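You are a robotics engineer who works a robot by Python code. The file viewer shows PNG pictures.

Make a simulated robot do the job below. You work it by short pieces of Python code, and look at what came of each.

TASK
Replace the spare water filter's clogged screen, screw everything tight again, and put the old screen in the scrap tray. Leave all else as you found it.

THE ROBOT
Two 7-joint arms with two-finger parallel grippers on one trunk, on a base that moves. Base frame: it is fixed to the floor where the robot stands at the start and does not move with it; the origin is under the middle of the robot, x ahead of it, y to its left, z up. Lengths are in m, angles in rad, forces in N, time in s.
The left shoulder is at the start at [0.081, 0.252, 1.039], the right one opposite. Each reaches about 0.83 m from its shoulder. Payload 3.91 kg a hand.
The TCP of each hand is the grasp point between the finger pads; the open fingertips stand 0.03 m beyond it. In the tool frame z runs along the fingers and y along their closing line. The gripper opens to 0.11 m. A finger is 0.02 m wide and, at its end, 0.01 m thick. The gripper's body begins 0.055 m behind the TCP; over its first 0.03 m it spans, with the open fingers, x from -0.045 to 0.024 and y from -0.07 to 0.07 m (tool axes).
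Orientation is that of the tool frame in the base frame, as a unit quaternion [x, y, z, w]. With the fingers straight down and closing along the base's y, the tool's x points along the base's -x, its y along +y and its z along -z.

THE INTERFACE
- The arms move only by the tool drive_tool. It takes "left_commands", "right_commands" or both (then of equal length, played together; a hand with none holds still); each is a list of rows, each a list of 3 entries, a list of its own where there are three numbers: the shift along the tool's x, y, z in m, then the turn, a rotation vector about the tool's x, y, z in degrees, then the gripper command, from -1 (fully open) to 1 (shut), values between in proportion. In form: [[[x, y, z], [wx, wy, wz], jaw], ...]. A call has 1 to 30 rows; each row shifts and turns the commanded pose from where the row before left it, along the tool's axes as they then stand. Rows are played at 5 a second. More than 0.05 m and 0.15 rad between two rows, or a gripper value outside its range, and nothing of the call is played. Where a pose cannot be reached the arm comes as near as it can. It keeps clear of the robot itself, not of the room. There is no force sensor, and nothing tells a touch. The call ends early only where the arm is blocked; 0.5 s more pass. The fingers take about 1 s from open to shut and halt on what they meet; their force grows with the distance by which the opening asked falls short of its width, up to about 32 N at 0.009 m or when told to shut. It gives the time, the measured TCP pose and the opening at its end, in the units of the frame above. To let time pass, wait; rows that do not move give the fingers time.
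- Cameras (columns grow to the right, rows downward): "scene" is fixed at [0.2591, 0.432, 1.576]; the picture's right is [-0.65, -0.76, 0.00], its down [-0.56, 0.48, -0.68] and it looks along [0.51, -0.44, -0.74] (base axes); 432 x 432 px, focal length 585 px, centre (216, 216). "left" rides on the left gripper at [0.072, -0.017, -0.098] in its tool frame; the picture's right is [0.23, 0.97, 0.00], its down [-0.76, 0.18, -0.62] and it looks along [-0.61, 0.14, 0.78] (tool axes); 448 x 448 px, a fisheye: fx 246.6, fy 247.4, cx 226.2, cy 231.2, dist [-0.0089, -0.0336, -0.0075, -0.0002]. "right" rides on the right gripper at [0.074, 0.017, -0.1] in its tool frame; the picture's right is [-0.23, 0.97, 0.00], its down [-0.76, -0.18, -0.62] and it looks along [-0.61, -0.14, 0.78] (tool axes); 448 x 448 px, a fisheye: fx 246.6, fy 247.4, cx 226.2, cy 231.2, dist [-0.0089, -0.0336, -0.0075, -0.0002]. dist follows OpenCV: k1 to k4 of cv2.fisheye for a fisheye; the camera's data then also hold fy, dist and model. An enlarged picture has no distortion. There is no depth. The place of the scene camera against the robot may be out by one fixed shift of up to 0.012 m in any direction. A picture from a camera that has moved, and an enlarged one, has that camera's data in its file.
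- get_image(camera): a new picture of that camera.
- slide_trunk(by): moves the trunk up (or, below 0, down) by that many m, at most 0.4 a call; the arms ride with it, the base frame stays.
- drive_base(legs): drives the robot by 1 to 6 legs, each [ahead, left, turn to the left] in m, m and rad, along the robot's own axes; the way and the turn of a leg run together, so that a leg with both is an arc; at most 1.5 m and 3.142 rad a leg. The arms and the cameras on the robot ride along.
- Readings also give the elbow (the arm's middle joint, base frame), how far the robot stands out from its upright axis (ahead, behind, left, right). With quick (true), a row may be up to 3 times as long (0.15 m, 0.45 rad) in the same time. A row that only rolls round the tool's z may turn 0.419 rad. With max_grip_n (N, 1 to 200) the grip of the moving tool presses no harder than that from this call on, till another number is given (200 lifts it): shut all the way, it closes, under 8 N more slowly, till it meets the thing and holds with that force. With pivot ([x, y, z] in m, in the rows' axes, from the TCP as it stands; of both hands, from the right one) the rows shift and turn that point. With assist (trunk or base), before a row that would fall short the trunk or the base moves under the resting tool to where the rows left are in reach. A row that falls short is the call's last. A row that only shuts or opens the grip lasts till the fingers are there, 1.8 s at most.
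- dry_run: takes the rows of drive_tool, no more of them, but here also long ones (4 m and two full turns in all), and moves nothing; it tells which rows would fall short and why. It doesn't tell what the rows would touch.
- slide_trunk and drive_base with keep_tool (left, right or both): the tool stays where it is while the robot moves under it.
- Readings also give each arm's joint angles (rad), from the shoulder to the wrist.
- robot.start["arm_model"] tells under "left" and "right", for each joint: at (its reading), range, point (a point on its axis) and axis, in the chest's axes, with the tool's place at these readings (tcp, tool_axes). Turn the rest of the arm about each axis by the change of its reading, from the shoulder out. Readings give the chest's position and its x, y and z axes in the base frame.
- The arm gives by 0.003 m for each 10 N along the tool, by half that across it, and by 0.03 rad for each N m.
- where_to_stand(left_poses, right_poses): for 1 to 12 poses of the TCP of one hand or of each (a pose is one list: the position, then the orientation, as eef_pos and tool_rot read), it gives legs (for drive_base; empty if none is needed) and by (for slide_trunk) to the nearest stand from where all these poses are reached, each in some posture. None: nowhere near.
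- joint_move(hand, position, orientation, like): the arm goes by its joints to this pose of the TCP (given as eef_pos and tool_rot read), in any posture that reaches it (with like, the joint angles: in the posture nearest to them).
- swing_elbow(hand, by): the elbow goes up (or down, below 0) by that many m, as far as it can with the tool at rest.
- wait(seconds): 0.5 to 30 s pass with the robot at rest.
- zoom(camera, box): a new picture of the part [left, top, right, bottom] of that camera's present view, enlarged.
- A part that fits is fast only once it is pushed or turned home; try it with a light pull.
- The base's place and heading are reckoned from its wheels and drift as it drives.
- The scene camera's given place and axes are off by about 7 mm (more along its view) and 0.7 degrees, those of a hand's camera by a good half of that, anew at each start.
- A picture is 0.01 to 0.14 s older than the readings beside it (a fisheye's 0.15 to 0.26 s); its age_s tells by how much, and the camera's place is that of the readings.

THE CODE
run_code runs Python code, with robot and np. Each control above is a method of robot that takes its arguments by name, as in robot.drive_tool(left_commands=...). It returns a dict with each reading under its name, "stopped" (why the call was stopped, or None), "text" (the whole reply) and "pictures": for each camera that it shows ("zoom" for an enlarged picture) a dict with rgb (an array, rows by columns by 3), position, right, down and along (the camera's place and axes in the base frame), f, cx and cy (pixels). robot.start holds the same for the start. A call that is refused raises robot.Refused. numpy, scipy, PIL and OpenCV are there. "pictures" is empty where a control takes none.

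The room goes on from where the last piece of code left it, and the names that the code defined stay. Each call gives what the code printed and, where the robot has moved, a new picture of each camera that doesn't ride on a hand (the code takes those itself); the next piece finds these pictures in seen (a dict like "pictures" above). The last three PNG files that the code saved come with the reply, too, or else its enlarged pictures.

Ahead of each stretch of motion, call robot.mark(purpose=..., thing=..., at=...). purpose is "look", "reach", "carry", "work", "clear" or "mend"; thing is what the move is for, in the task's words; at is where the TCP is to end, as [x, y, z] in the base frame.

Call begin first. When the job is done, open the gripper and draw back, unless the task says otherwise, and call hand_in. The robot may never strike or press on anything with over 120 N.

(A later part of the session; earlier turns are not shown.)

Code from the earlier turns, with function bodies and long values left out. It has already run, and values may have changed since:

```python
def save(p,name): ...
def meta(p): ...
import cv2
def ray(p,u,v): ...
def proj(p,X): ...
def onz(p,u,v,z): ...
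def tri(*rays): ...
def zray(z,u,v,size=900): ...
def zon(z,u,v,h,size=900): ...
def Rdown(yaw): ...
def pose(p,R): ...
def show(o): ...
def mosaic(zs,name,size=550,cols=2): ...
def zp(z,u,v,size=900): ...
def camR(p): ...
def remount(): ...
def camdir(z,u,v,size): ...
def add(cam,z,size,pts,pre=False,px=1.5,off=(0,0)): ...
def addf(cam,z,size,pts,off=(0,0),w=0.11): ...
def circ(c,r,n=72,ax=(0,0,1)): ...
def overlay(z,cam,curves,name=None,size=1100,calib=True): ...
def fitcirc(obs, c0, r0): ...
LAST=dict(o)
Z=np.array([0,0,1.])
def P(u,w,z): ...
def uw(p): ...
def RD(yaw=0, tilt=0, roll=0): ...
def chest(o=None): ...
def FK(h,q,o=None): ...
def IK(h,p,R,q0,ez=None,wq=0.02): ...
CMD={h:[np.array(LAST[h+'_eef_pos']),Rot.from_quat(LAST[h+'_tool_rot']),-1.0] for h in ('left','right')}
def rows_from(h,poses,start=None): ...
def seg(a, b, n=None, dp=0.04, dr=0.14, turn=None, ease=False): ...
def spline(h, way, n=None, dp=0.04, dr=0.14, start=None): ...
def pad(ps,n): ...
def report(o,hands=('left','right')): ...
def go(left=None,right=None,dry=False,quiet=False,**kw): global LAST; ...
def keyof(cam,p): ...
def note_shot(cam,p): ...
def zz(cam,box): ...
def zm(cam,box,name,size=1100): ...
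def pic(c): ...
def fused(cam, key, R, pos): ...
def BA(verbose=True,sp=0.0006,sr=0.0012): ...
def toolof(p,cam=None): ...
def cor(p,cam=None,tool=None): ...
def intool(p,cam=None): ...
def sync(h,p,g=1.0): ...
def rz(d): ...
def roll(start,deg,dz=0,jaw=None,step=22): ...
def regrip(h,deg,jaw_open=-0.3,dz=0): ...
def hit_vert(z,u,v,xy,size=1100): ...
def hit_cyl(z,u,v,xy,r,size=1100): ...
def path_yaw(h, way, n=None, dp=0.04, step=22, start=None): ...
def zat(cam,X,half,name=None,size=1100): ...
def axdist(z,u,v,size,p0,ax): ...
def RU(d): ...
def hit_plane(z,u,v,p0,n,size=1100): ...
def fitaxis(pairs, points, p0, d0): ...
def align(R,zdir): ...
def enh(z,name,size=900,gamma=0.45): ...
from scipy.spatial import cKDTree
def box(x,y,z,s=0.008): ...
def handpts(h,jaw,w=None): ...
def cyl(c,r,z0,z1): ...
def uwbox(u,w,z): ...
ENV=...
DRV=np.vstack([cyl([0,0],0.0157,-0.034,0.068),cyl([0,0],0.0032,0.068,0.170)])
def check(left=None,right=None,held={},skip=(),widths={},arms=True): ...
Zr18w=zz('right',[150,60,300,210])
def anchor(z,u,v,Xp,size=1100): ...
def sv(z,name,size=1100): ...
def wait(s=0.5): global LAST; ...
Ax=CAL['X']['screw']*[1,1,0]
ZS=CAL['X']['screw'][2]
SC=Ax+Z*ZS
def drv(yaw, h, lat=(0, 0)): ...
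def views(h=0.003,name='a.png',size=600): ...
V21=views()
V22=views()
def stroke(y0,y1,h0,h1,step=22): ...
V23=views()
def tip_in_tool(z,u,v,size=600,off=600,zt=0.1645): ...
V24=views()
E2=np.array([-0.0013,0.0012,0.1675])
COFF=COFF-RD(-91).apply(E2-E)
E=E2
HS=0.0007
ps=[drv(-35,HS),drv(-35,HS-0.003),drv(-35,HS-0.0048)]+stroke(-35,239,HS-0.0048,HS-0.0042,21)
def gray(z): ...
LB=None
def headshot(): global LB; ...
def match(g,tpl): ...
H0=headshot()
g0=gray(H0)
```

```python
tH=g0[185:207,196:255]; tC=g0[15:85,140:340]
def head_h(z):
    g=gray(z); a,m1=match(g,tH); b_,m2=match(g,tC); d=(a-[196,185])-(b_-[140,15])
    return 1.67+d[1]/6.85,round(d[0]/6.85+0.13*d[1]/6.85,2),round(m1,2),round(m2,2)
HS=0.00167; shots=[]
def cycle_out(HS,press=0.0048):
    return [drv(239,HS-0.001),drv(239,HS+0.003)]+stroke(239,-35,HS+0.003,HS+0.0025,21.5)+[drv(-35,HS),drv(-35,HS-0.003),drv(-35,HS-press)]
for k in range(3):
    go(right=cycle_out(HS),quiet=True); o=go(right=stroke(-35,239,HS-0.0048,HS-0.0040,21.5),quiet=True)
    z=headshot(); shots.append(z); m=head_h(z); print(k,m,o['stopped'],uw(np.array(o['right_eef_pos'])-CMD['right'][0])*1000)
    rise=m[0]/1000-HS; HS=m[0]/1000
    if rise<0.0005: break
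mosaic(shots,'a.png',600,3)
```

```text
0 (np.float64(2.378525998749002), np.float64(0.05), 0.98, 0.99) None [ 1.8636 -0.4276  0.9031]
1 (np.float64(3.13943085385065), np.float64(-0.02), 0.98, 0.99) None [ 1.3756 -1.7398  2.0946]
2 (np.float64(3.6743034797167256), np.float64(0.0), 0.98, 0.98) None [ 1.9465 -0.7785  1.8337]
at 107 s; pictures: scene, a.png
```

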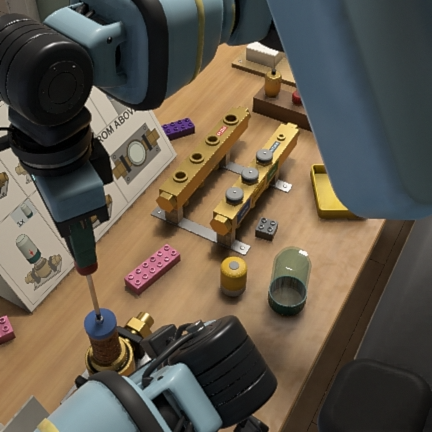

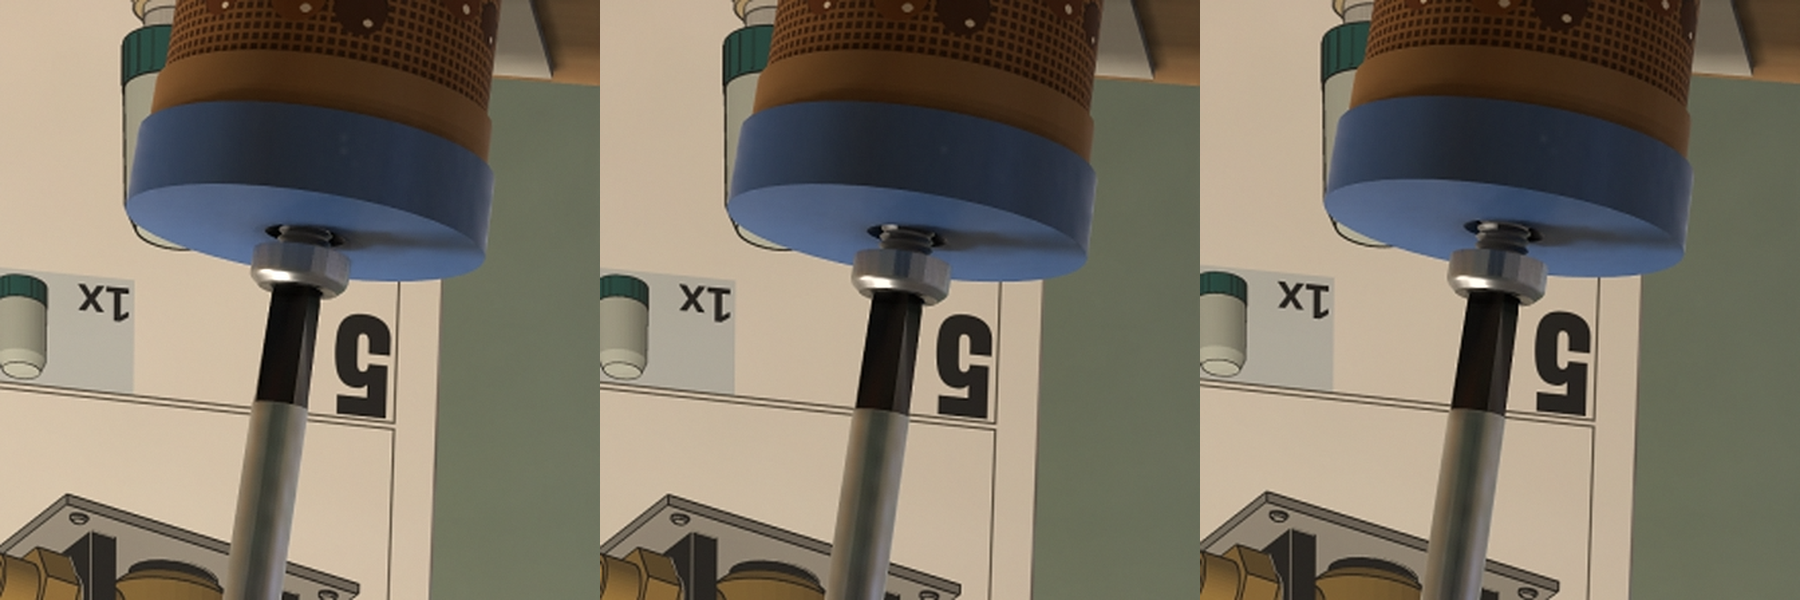

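```python
go(right=cycle_out(HS),quiet=True); za_=headshot(); print('inserted',head_h(za_))
o=go(right=stroke(-35,239,HS-0.0048,HS-0.0042,21.5))
wait(); z=headshot(); m=head_h(z); print(m)
mosaic([za_,z,zat('scene',SC+Z*0.004,14)],'a.png',600,3)
```

```text
inserted (np.float64(3.690847710379719), np.float64(0.16), 0.98, 0.98)
t 113.8 stopped None trunk [-0.478, 0.036]
right uwz [0.7098 0.023  1.1162] err mm [ 0.  -0.8  1.7] rot err mrad [-5.  -3.9 -1.9] width 0.0315 q [1.955, 0.188, -1.477, 1.522, 1.674, -1.695, -2.824] elbow [ 0.613  -0.2654  1.2657]
(np.float64(4.179344616075502), np.float64(0.04), 0.97, 0.96)
at 114 s; pictures: scene, a.png
```

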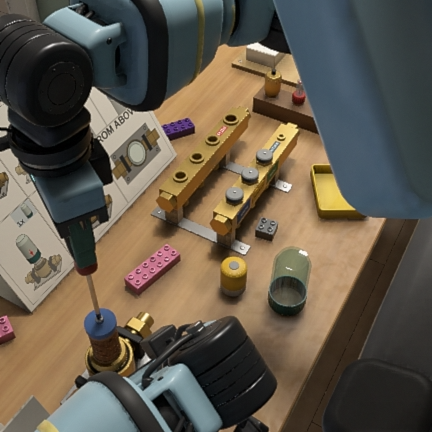

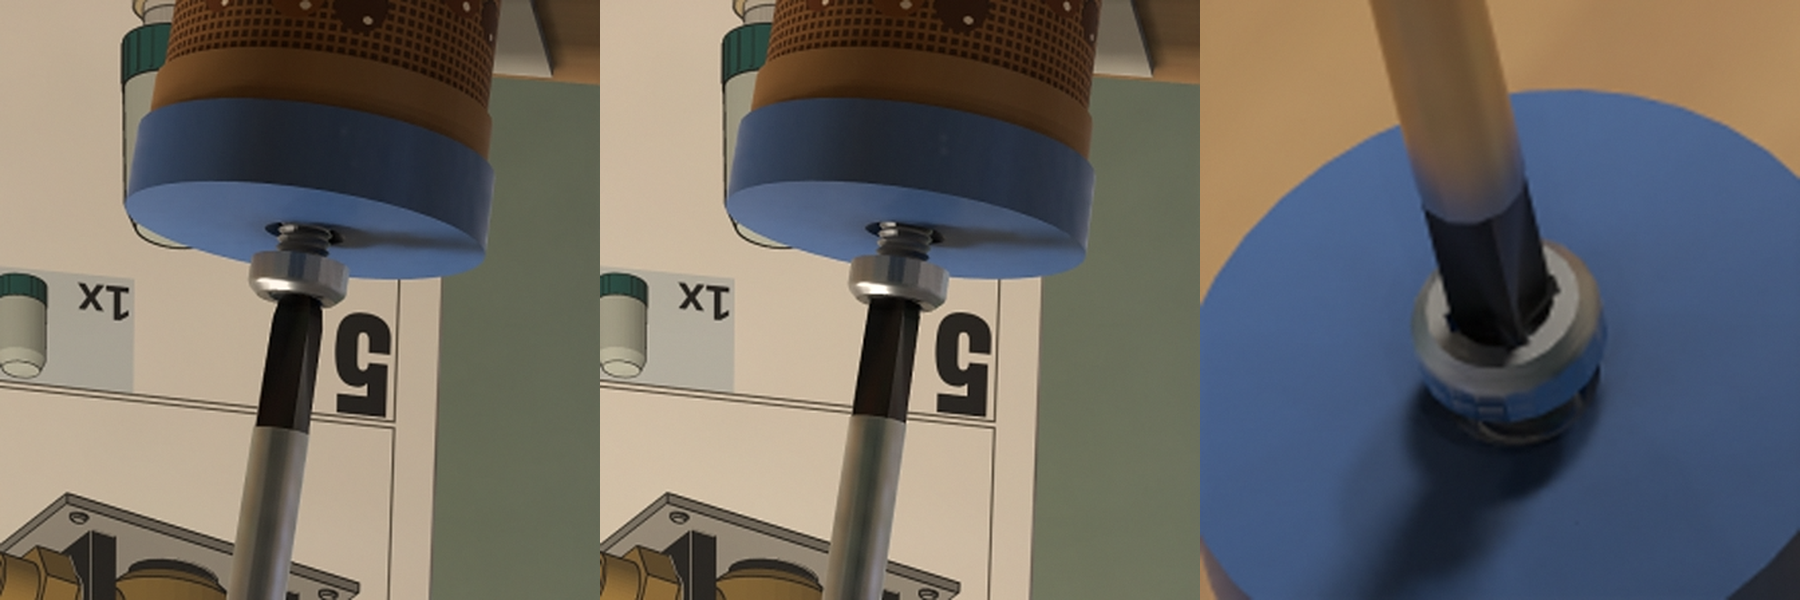

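```python
HS=m[0]/1000
b=zz('right',[150,60,300,210]); mosaic([Zr18w,b],'a.png',800)
cz=cor(V24[2]); c0=zon(cz,1513-1200,315,ZS+0.0009,600)
for uv in ((1456,331),(1565,297),(1524,361)):
    d=uw(zon(cz,uv[0]-1200,uv[1],ZS+0.0009,600)-c0); print(d*1000,np.degrees(np.arctan2(d[1],d[0]))%90)
zs_=zat('scene',SC+Z*0.004,8,'b.png',800); zr_=zat('right',SC+Z*0.004,8,'c.png',800)
```

```text
[2.1937 2.4999 0.    ] 48.732221010185
[-1.8652 -2.4712  0.    ] 52.95564393631817
[-2.442   2.1827  0.    ] 48.20958326251363
at 114 s; pictures: a.png, b.png, c.png
```

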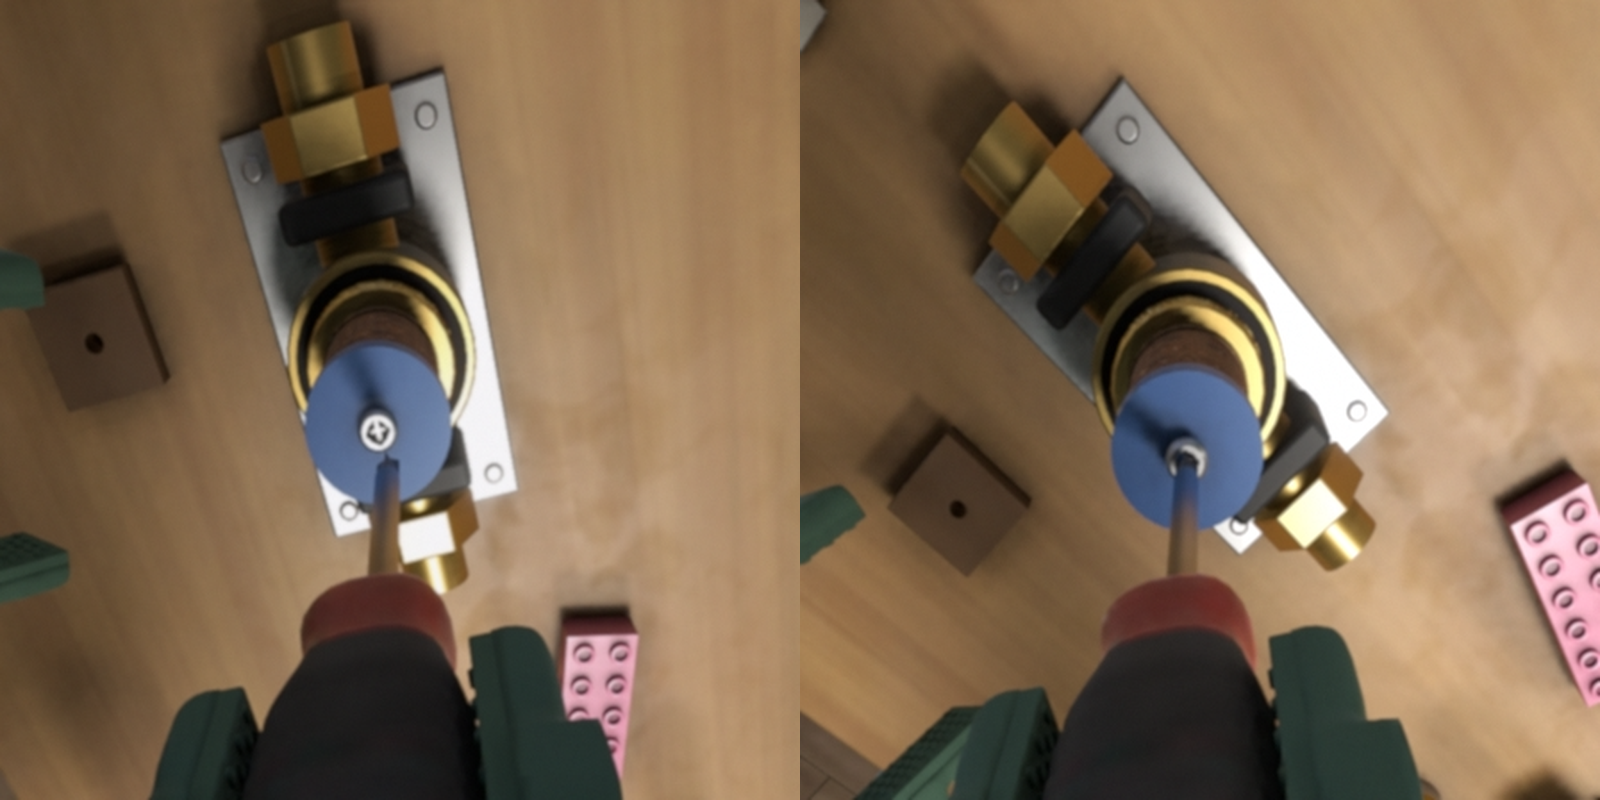

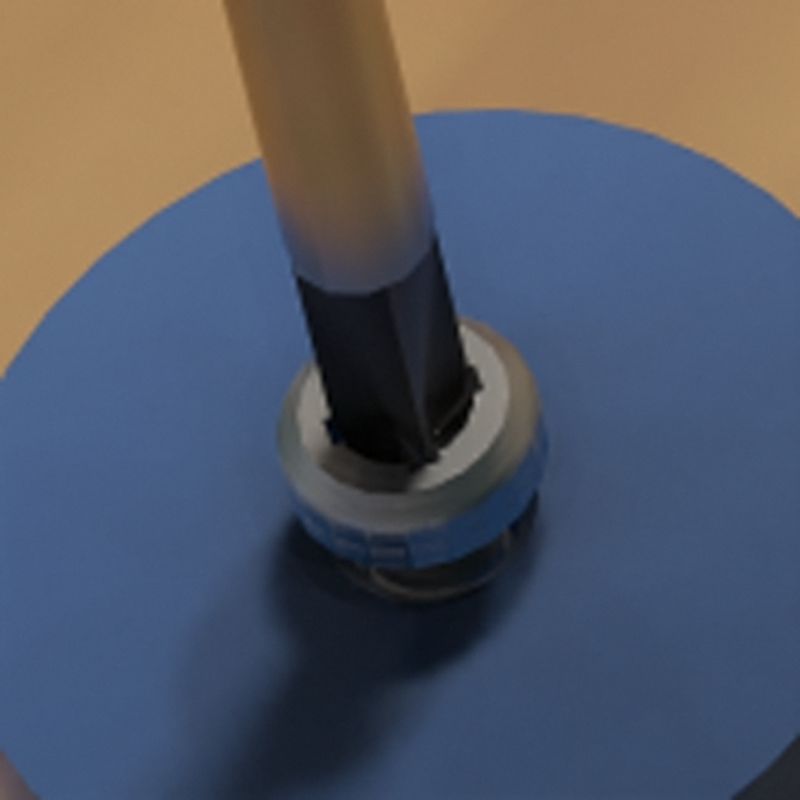

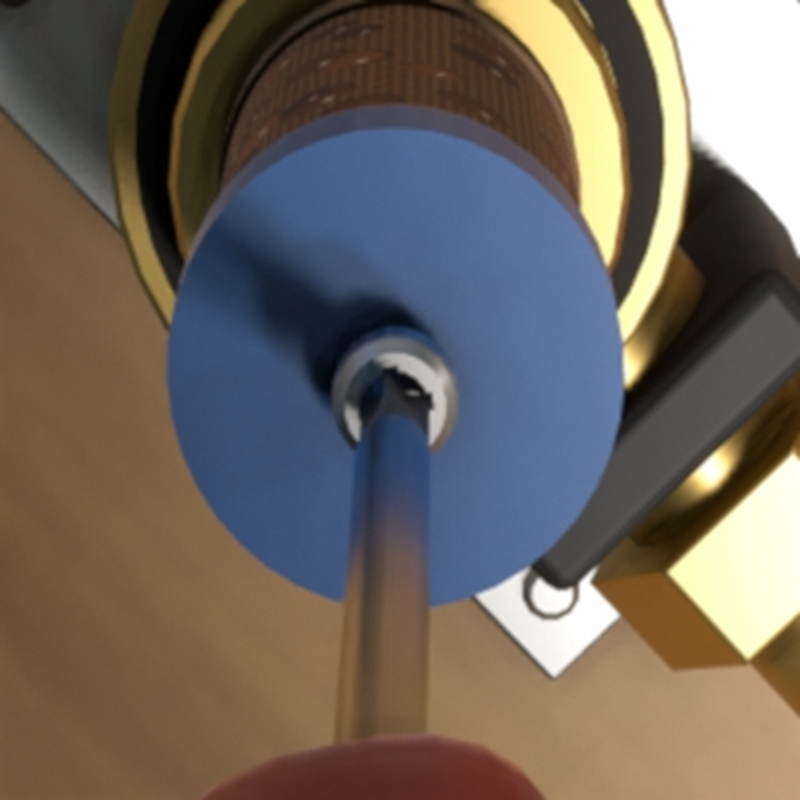

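```python
def cycle_out(HS,press=0.005):
    return [drv(239,HS-0.001),drv(239,HS+0.003)]+stroke(239,-44,HS+0.003,HS+0.0025,22)+[drv(-44,HS),drv(-43,HS-0.003),drv(-40,HS-press),drv(-33,HS-press)]+stroke(-33,239,HS-press,HS-press+0.0007,21)
shots=[]
for k in range(4):
    ps=cycle_out(HS); go(right=ps[:15],quiet=True); o=go(right=ps[15:],quiet=True)
    z=headshot(); shots.append(z); m=head_h(z); print(k,m,o['stopped'],uw(np.array(o['right_eef_pos'])-CMD['right'][0])*1000)
    rise=m[0]/1000-HS; HS=m[0]/1000
    if rise<0.0004: break
mosaic(shots,'a.png',600,2)
```

```text
0 (np.float64(4.292842719085025), np.float64(-0.08), 0.97, 0.96) None [1.1006 0.3896 3.7938]
at 122 s; pictures: scene, a.png
```

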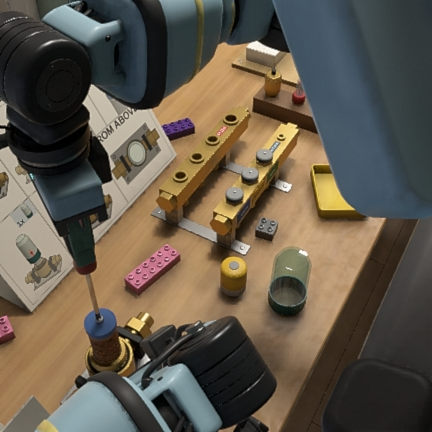

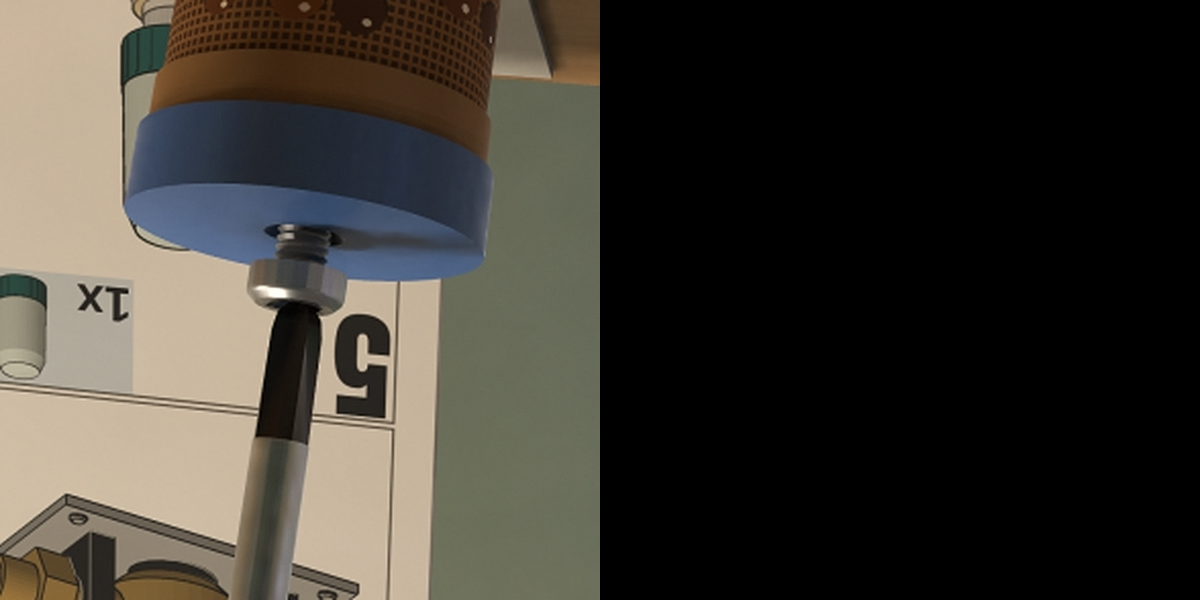

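```python
o=wait(); report(o,('right',))
V26=[zat('left',SC+Z*0.005,12),zat('right',SC+Z*0.004,8),zat('scene',SC+Z*0.004,8)]; mosaic(V26,'a.png',700,3)
```

```text
t 122.1 stopped None trunk [-0.478, 0.036]
right uwz [0.711  0.0242 1.1186] err mm [1.2 0.4 3.7] rot err mrad [-1.3  3.8 -4.8] width 0.0315 q [1.96, 0.187, -1.478, 1.513, 1.684, -1.693, -2.827] elbow [ 0.6117 -0.2679  1.2689]
at 122 s; pictures: scene
```

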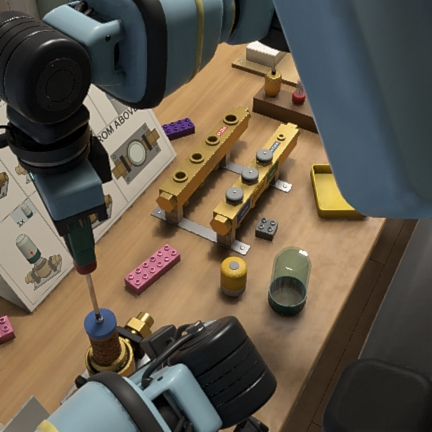

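```python
for z,n in zip(V26,'abc'): sv(z,n+'.png',800)
```

```text
at 122 s; pictures: a.png, b.png, c.png
```

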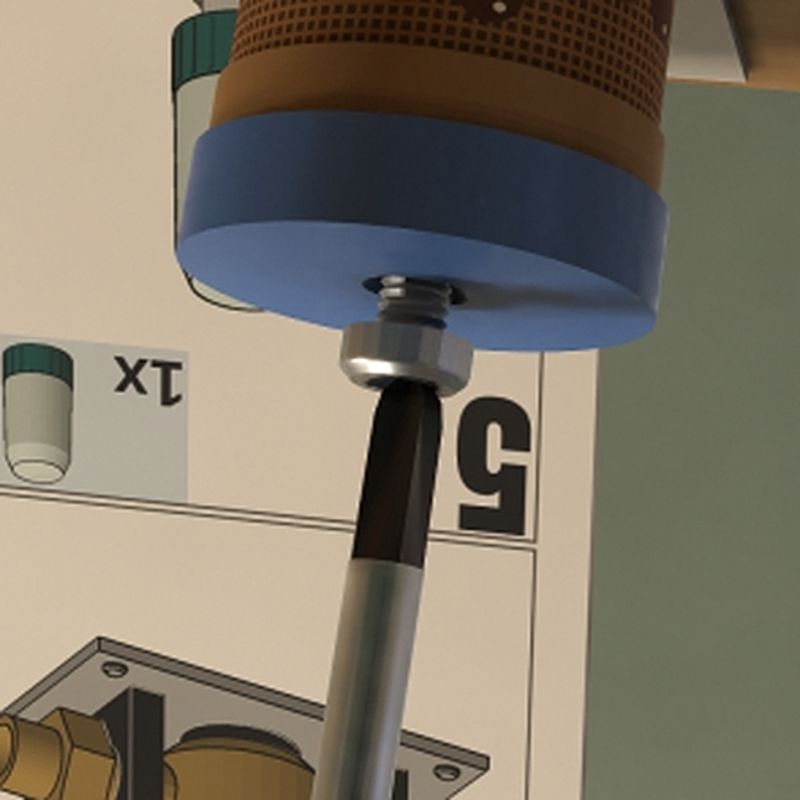

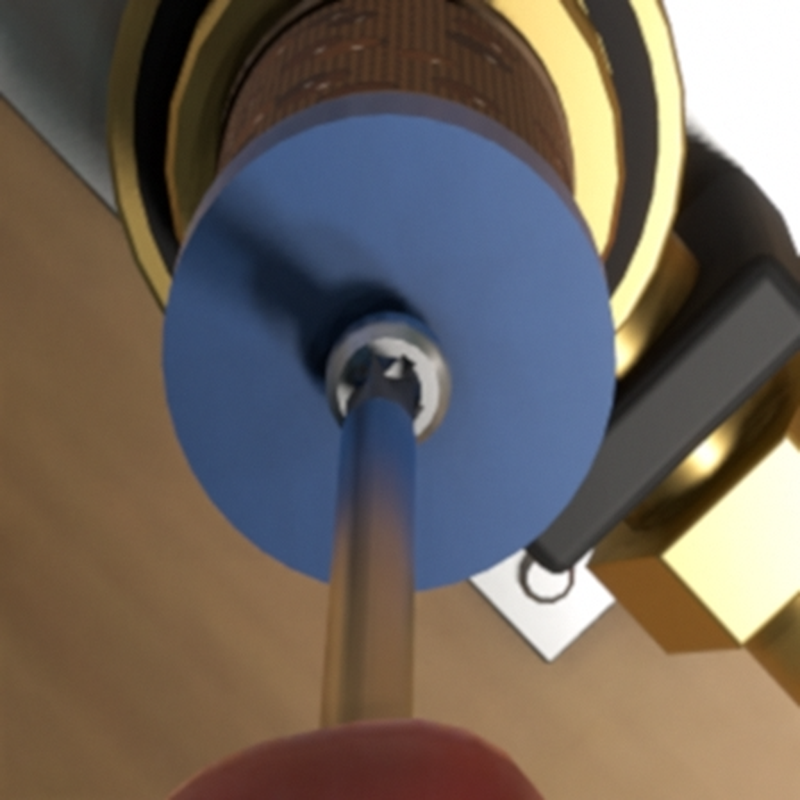

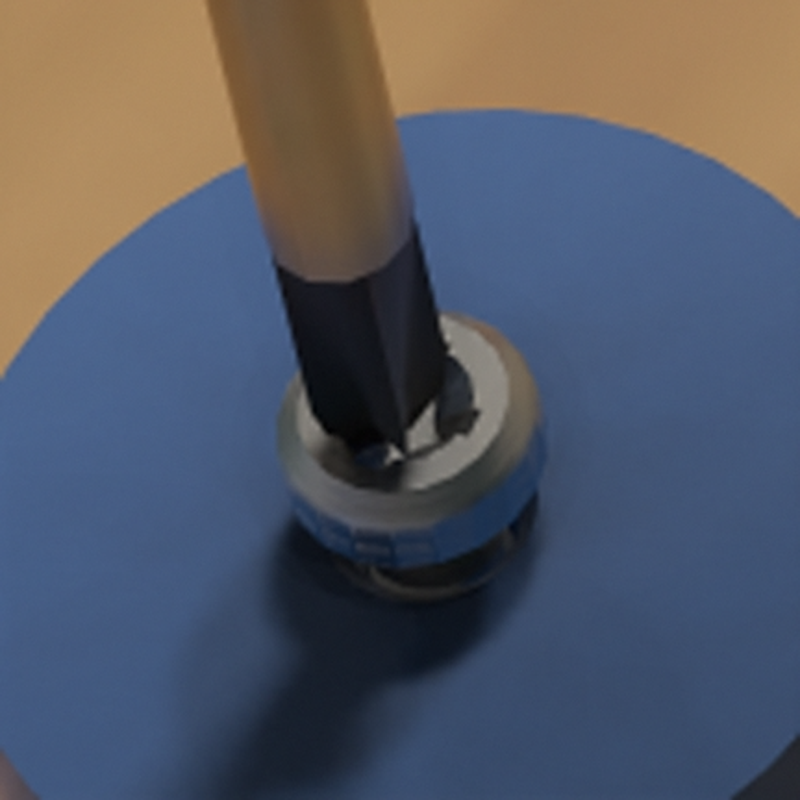

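```python
HS=0.0043
cz=cor(V26[2]); c0=zon(cz,404,402,ZS+HS,800)
for uv in ((471,424),(393,477),(449,346)):
    d=uw(zon(cz,*uv,ZS+HS,800)-c0); print(d*1000,np.degrees(np.arctan2(d[1],d[0]))%90)
```

```text
[-3.0733 -0.5172  0.    ] 9.552265353088103
[-1.8337  3.1644 -0.    ] 30.091475780325567
[ 0.0453 -3.1382  0.    ] 0.8271860871415839
at 122 s; pictures: none, as the robot has not moved
```

```python
robot.mark(purpose='work',thing='screw',at=list(drv(-85,HS-0.005)[0]))
ps=[drv(239,HS),drv(239,HS+0.003)]+stroke(239,-85,HS+0.003,HS+0.002,22)+[drv(-85,HS+0.0012)]
o=go(right=ps); wait()
def views3(h):
    V=[zat('left',SC+Z*h,12),zat('right',SC+Z*h,8),zat('scene',SC+Z*h,8)]
    for z,n in zip(V,'abc'): sv(z,n+'.png',800)
    return V
V27=views3(HS)
```

```text
t 125.9 stopped None trunk [-0.478, 0.036]
right uwz [0.709  0.0221 1.1226] err mm [ 0.1 -1.2  2.1] rot err mrad [-0.4 -2.8 -1.4] width 0.0315 q [2.285, 0.154, -1.895, 1.52, 2.032, -1.365, 2.731] elbow [ 0.5859 -0.2574  1.3629]
at 126 s; pictures: scene, a.png, b.png, c.png
```

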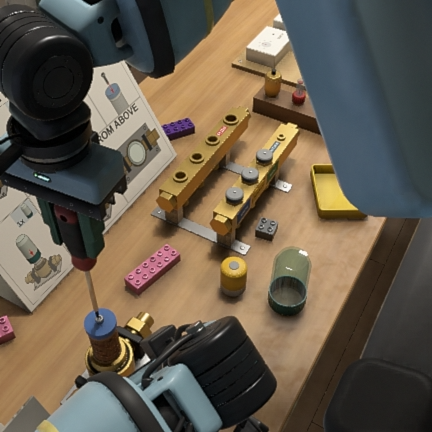

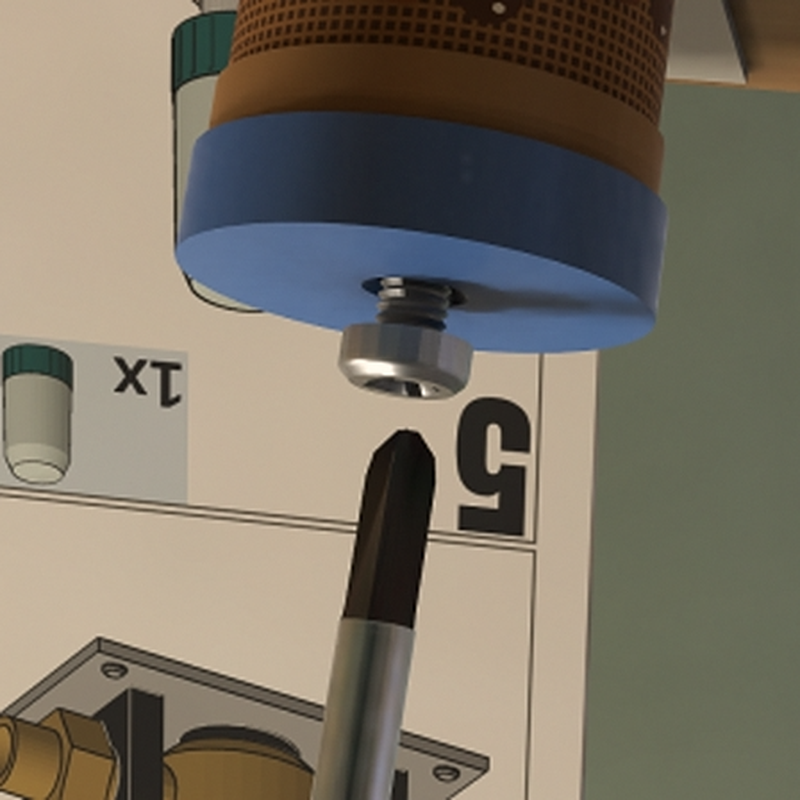

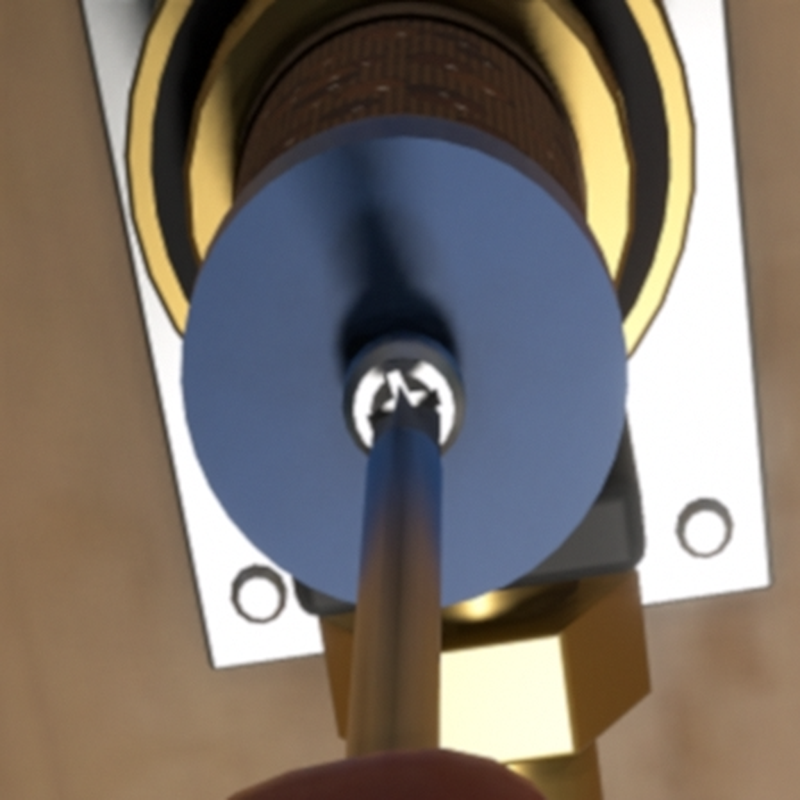

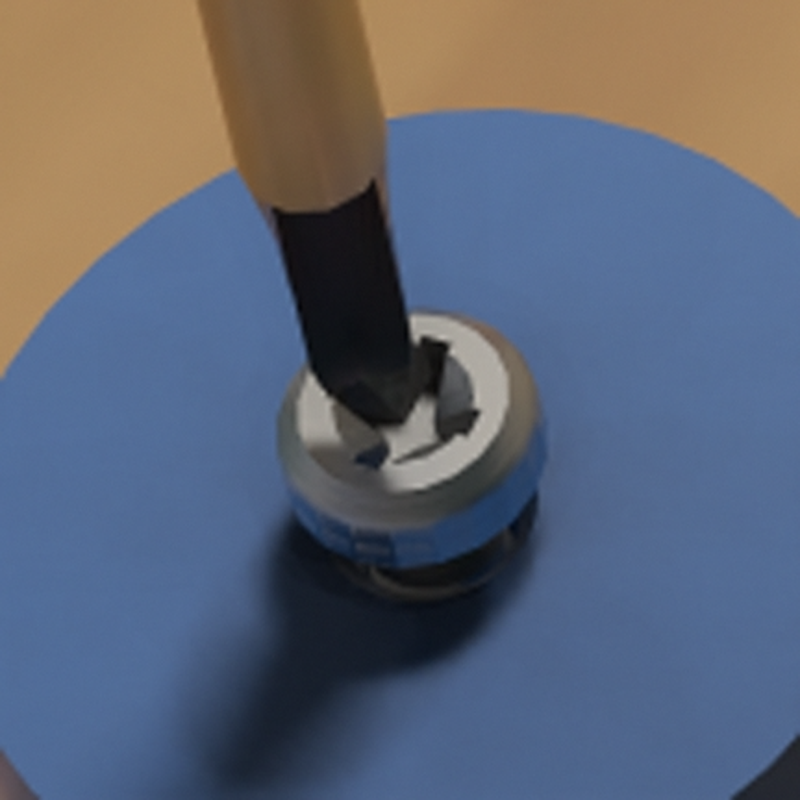

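```python
COFF=COFF+P(0.0005,0.0009,0.0024)
def enter_turn(y0,y1,HS,dH_,press=0.0052,step=21):
    s=np.sign(y1-y0)
    return [drv(y0,HS+0.0008),drv(y0,HS-0.001),drv(y0+s*1,HS-0.0032),drv(y0+s*3,HS-press),drv(y0+s*9,HS-press)]+stroke(y0+s*9,y1,HS-press,HS-press+dH_,step)
o=go(right=enter_turn(-85,239,HS,0.0008)); wait()
z=headshot(); m=head_h(z); print(m); V28=views3(HS)
```

```text
t 130.8 stopped None trunk [-0.478, 0.036]
right uwz [0.7122 0.0234 1.1177] err mm [2.9 0.5 5.2] rot err mrad [ 0.   0.  -4.8] width 0.0315 q [1.977, 0.194, -1.503, 1.518, 1.7, -1.67, -2.829] elbow [ 0.6087 -0.269   1.2721]
(np.float64(5.049248737418739), np.float64(0.27), 0.98, 0.98)
at 131 s; pictures: scene, a.png, b.png, c.png
```

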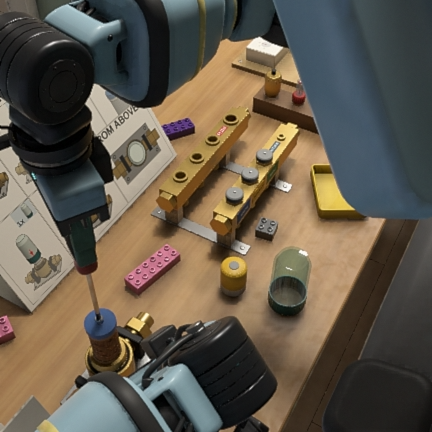

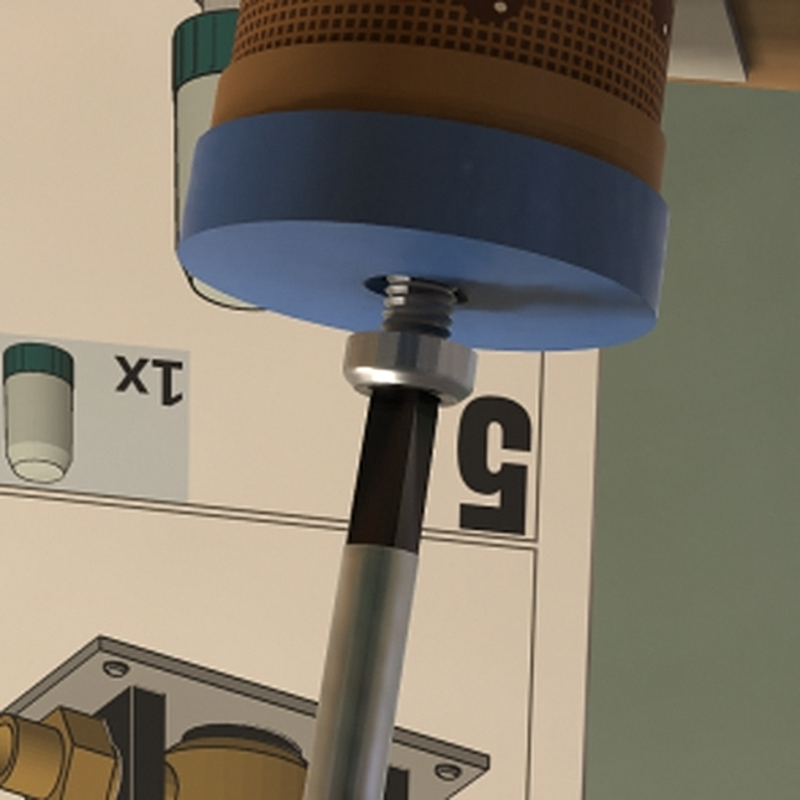

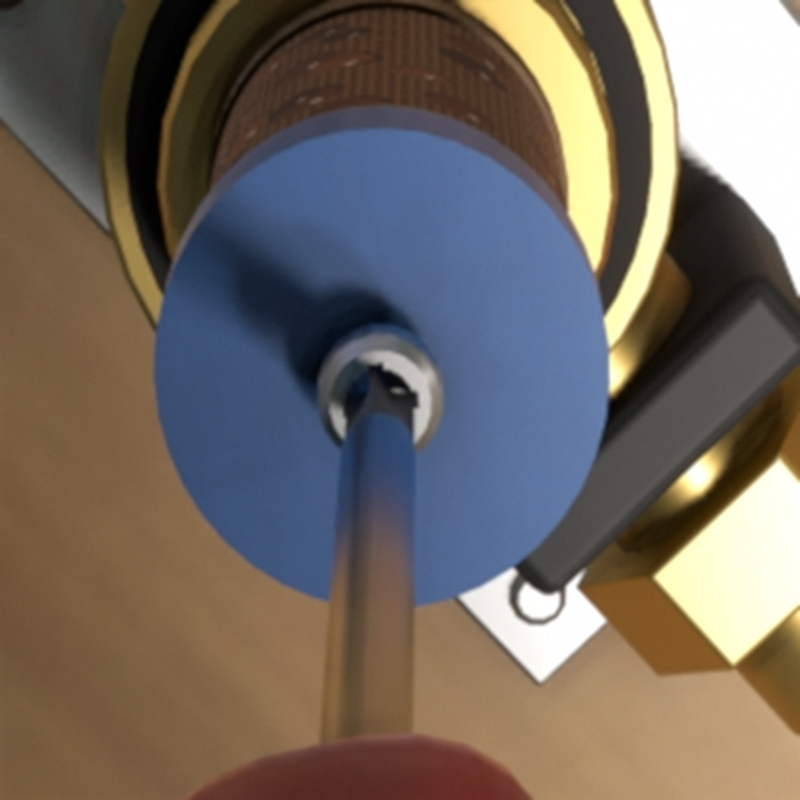

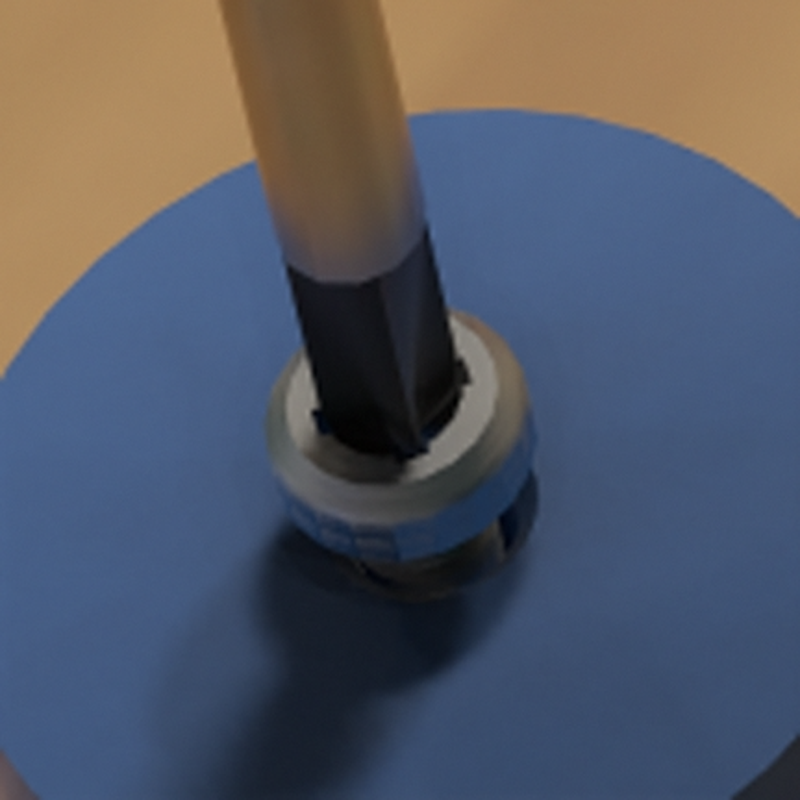

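```python
HS=0.00505
o=go(right=[drv(239,HS-0.001),drv(239,HS+0.004),drv(239,HS+0.006)]); wait()
z=headshot(); m=head_h(z); print(m); V29=views3(HS)
```

```text
t 132.1 stopped None trunk [-0.478, 0.036]
right uwz [0.7118 0.0229 1.1262] err mm [ 2.5 -0.   2.5] rot err mrad [ 0.7 -1.9 -4.8] width 0.0315 q [1.991, 0.192, -1.491, 1.513, 1.71, -1.686, -2.831] elbow [ 0.6108 -0.2654  1.2773]
(np.float64(5.06390385760008), np.float64(0.09), 0.88, 0.96)
at 133 s; pictures: scene, a.png, b.png, c.png
```

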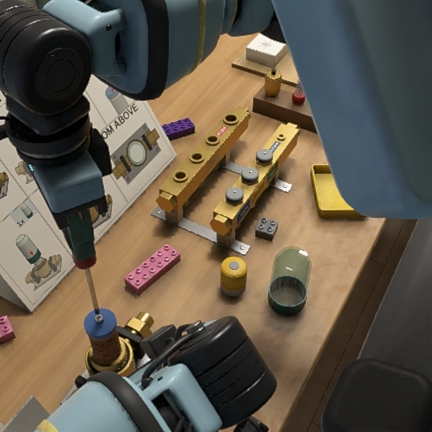

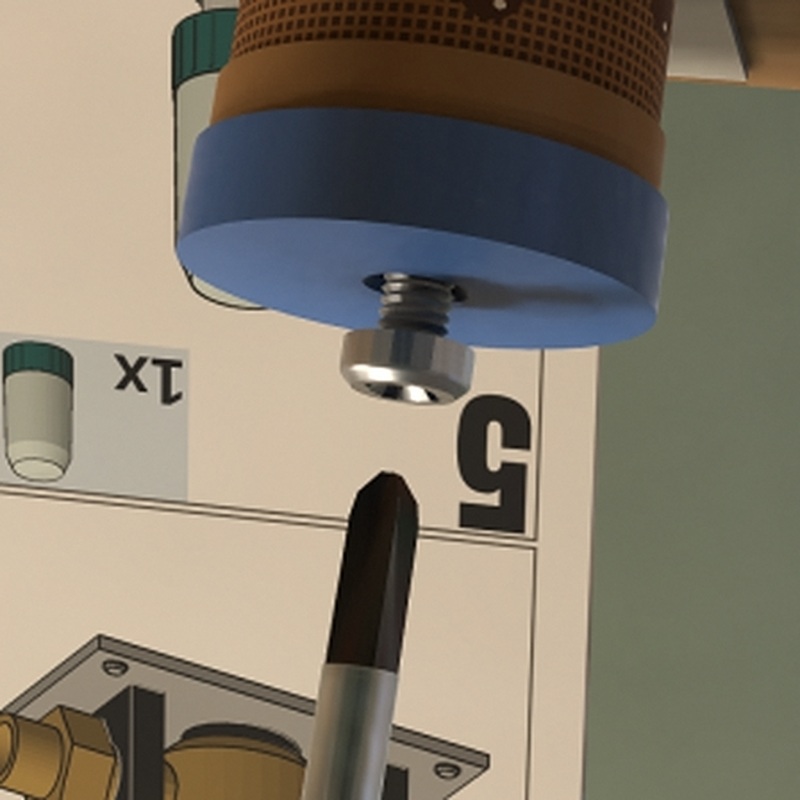

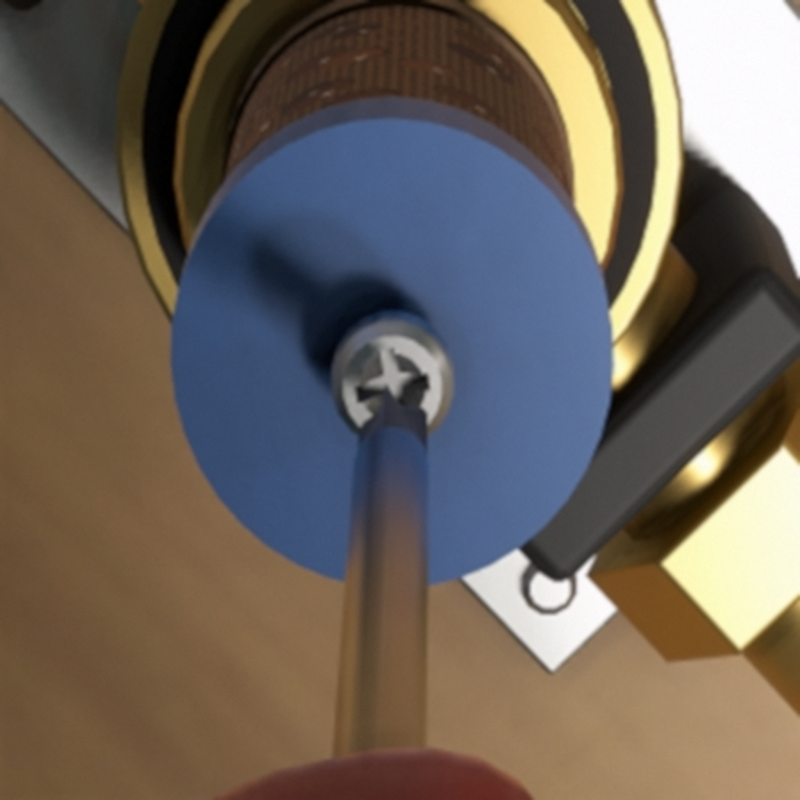

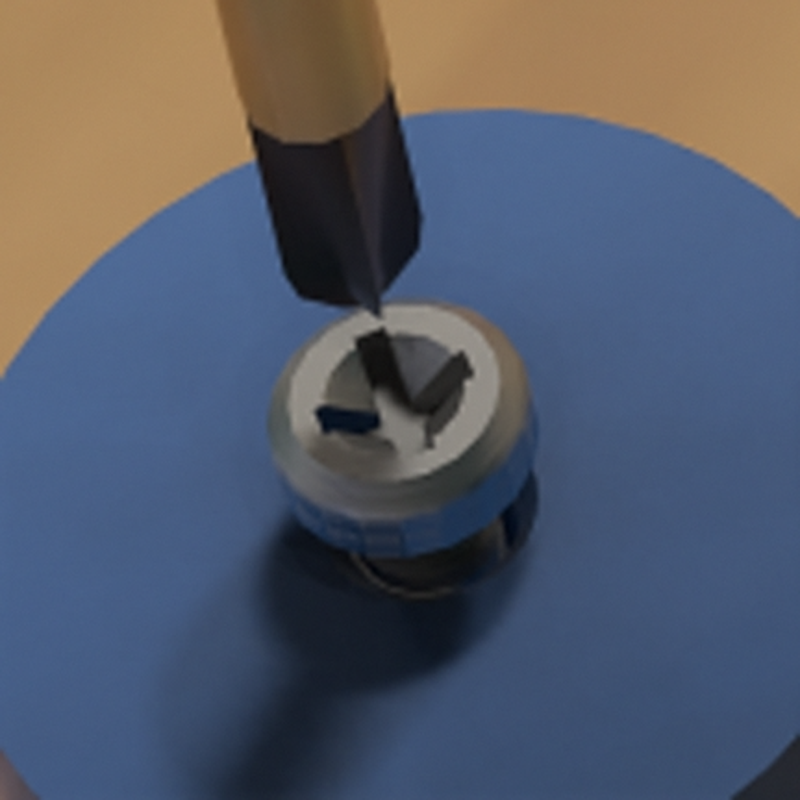

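```python
COFF=COFF+P(0.0003,-0.0001,0.0003)
o=go(right=stroke(239,-38,HS+0.006,HS+0.002,22)+[drv(-38,HS+0.0015)],quiet=True)
o=go(right=enter_turn(-38,239,HS,0.0004)); wait()
z=headshot(); m=head_h(z); print(m); V30=views3(HS)
```

```text
t 139.8 stopped None trunk [-0.478, 0.036]
right uwz [0.709  0.0235 1.1169] err mm [-0.1  0.5  4.3] rot err mrad [-2.5 -5.1 -7.6] width 0.0315 q [1.99, 0.194, -1.511, 1.527, 1.705, -1.663, -2.819] elbow [ 0.6084 -0.2664  1.272 ]
(np.float64(5.050427813007884), np.float64(0.32), 0.98, 0.98)
at 140 s; pictures: scene, a.png, b.png, c.png
```

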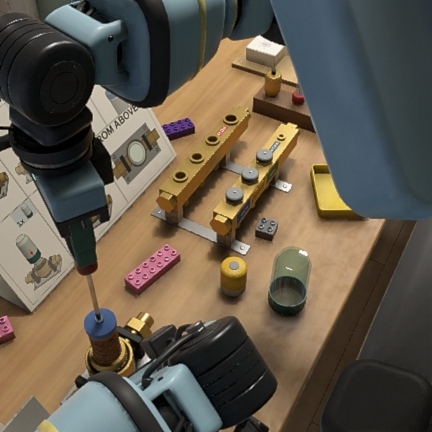

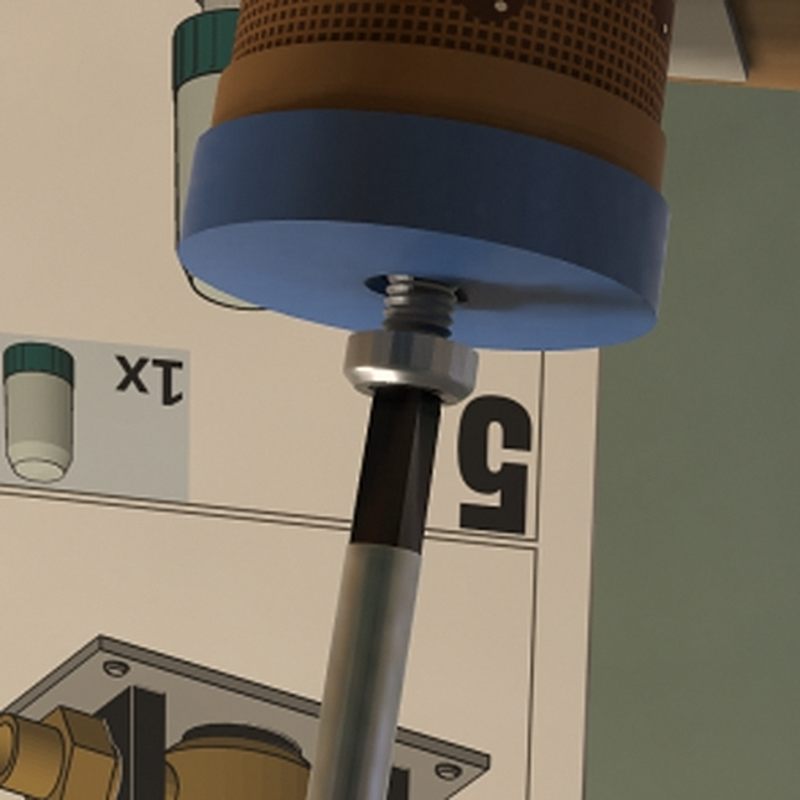

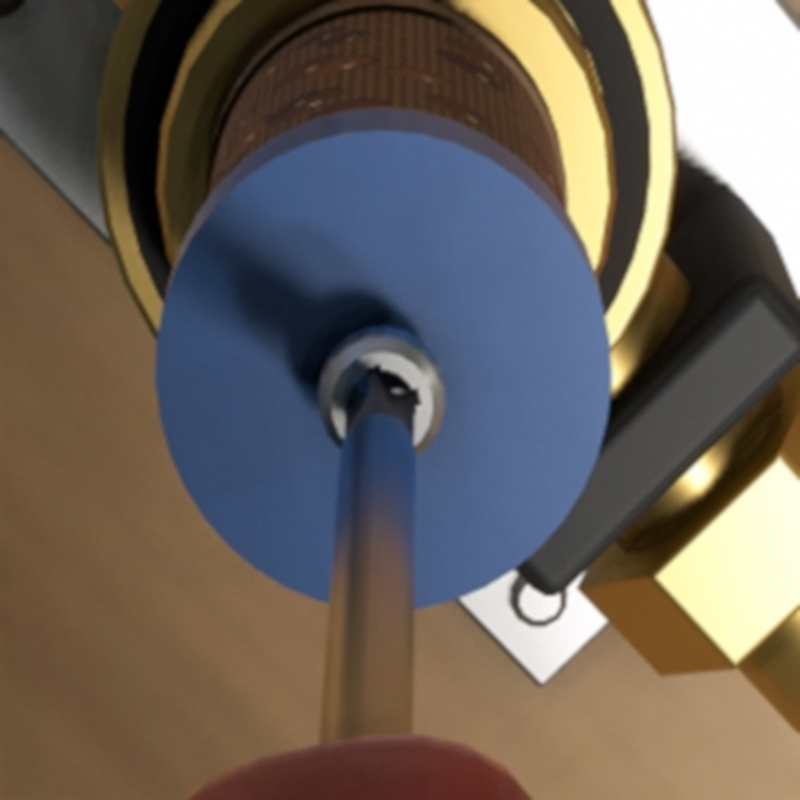

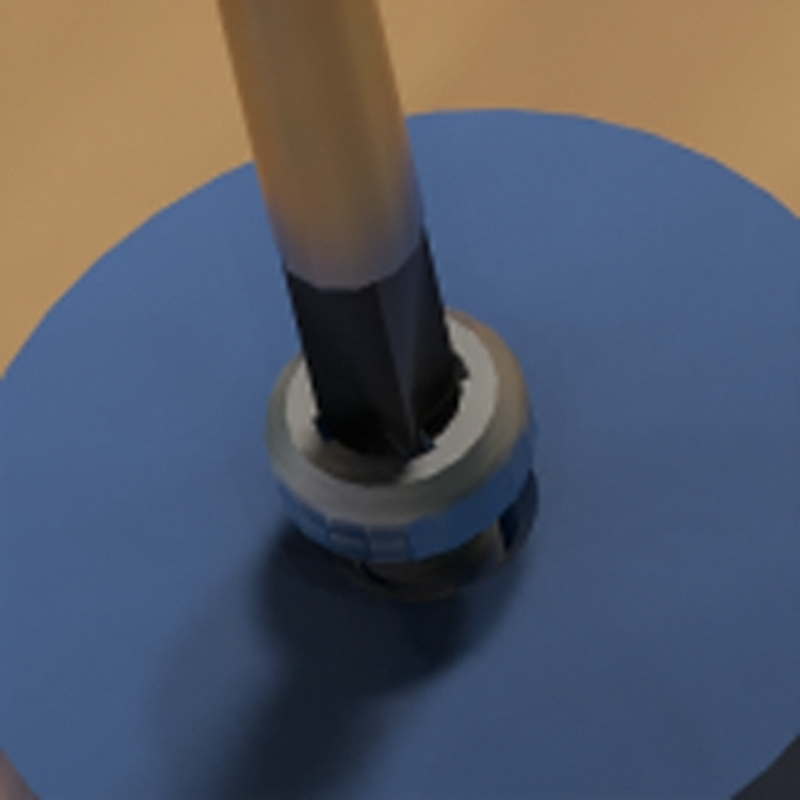

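```python
RW=(P(0.68,-0.30,1.09),RD(110,30),1)
p,R,_=CMD['right']
pr=[drv(239,HS-0.001),drv(239,HS+0.012)]
pr+=spline('right',[(pr[-1][0]+P(-0.005,-0.07,0.015),RD(205,3),1),(P(0.69,-0.19,1.13),RD(155,15),1),RW],start=pr[-1],dr=0.143)
print(len(pr)); check(right=pr[1:],held={'right':DRV},widths={'right':0.031})
go(right=pr,dry=True)
q0=np.array(LAST['left_joint angles'])
CAPY=-30
for ez in (1.22,1.27,1.32):
    q1,e1,e2,J=IK('left',Ax+Z*1.0,RD(CAPY),q0,ez); print(ez,q1,e1,uw(J[3]))
    tr=cKDTree(ENV['card'])
    for z in (0.9655,0.92):
        q2,e1,e2,J2=IK('left',Ax+Z*z,RD(CAPY),q1); print('   ',z,uw(J2[3]),tr.query(np.linspace(J2[3],J2[5],15))[0].min())
q1,e1,e2,J=IK('left',Ax+Z*1.0,RD(CAPY),q0,1.30)
pl=[]
for s in np.linspace(0,1,12):
    p_,R_,_=FK('left',q0+(q1-q0)*s); pl.append((p_,R_,-0.1)); print(uw(p_))
check(left=pl,right=[RW],held={'right':DRV},widths={'right':0.031},arms=False)
```

```text
19
{('left', 'card'): (0.044, 0), ('right', 'filter'): (0.011, 0)}
19 rows: every row is in reach
1.22 [ 1.8388  0.2147 -1.6655  1.5646  1.5668 -1.4751  0.8268] 2.757798163154809e-05 [0.6146 0.3126 1.2195]
    0.9655 [0.6142 0.3103 1.2013] 0.12042791372564389
    0.92 [0.6122 0.3055 1.177 ] 0.08589794848645003
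1.27 [ 2.0075  0.1806 -1.882   1.5647  1.7403 -1.2941  0.8116] 3.6245161306515857e-05 [0.6127 0.3025 1.2691]
    0.9655 [0.6151 0.2985 1.2502] 0.1418765978808292
    0.92 [0.6166 0.2917 1.2239] 0.10696032392619068
1.32 [ 2.1765  0.1051 -2.1055  1.5648  1.9464 -1.1039  0.7548] 5.5058630297132785e-05 [0.6034 0.2801 1.3185]
    0.9655 [0.6087 0.2742 1.2991] 0.1602988174737966
    0.92 [0.6138 0.2654 1.2713] 0.1272882692864648
[0.6047 0.0506 0.9634]
[0.6118 0.0496 0.953 ]
[0.6192 0.0496 0.9453]
[0.6269 0.0499 0.9403]
[0.6349 0.0501 0.9383]
[0.6435 0.0498 0.939 ]
[0.6526 0.0486 0.9425]
[0.6625 0.0462 0.9487]
[0.6731 0.0423 0.9575]
[0.6846 0.0367 0.969 ]
[0.6972 0.0296 0.9831]
[0.7108 0.0208 1.    ]
{('left', 'card'): (0.034, 2), ('left', 'filter'): (0.009, 10)}
at 140 s; pictures: scene
```

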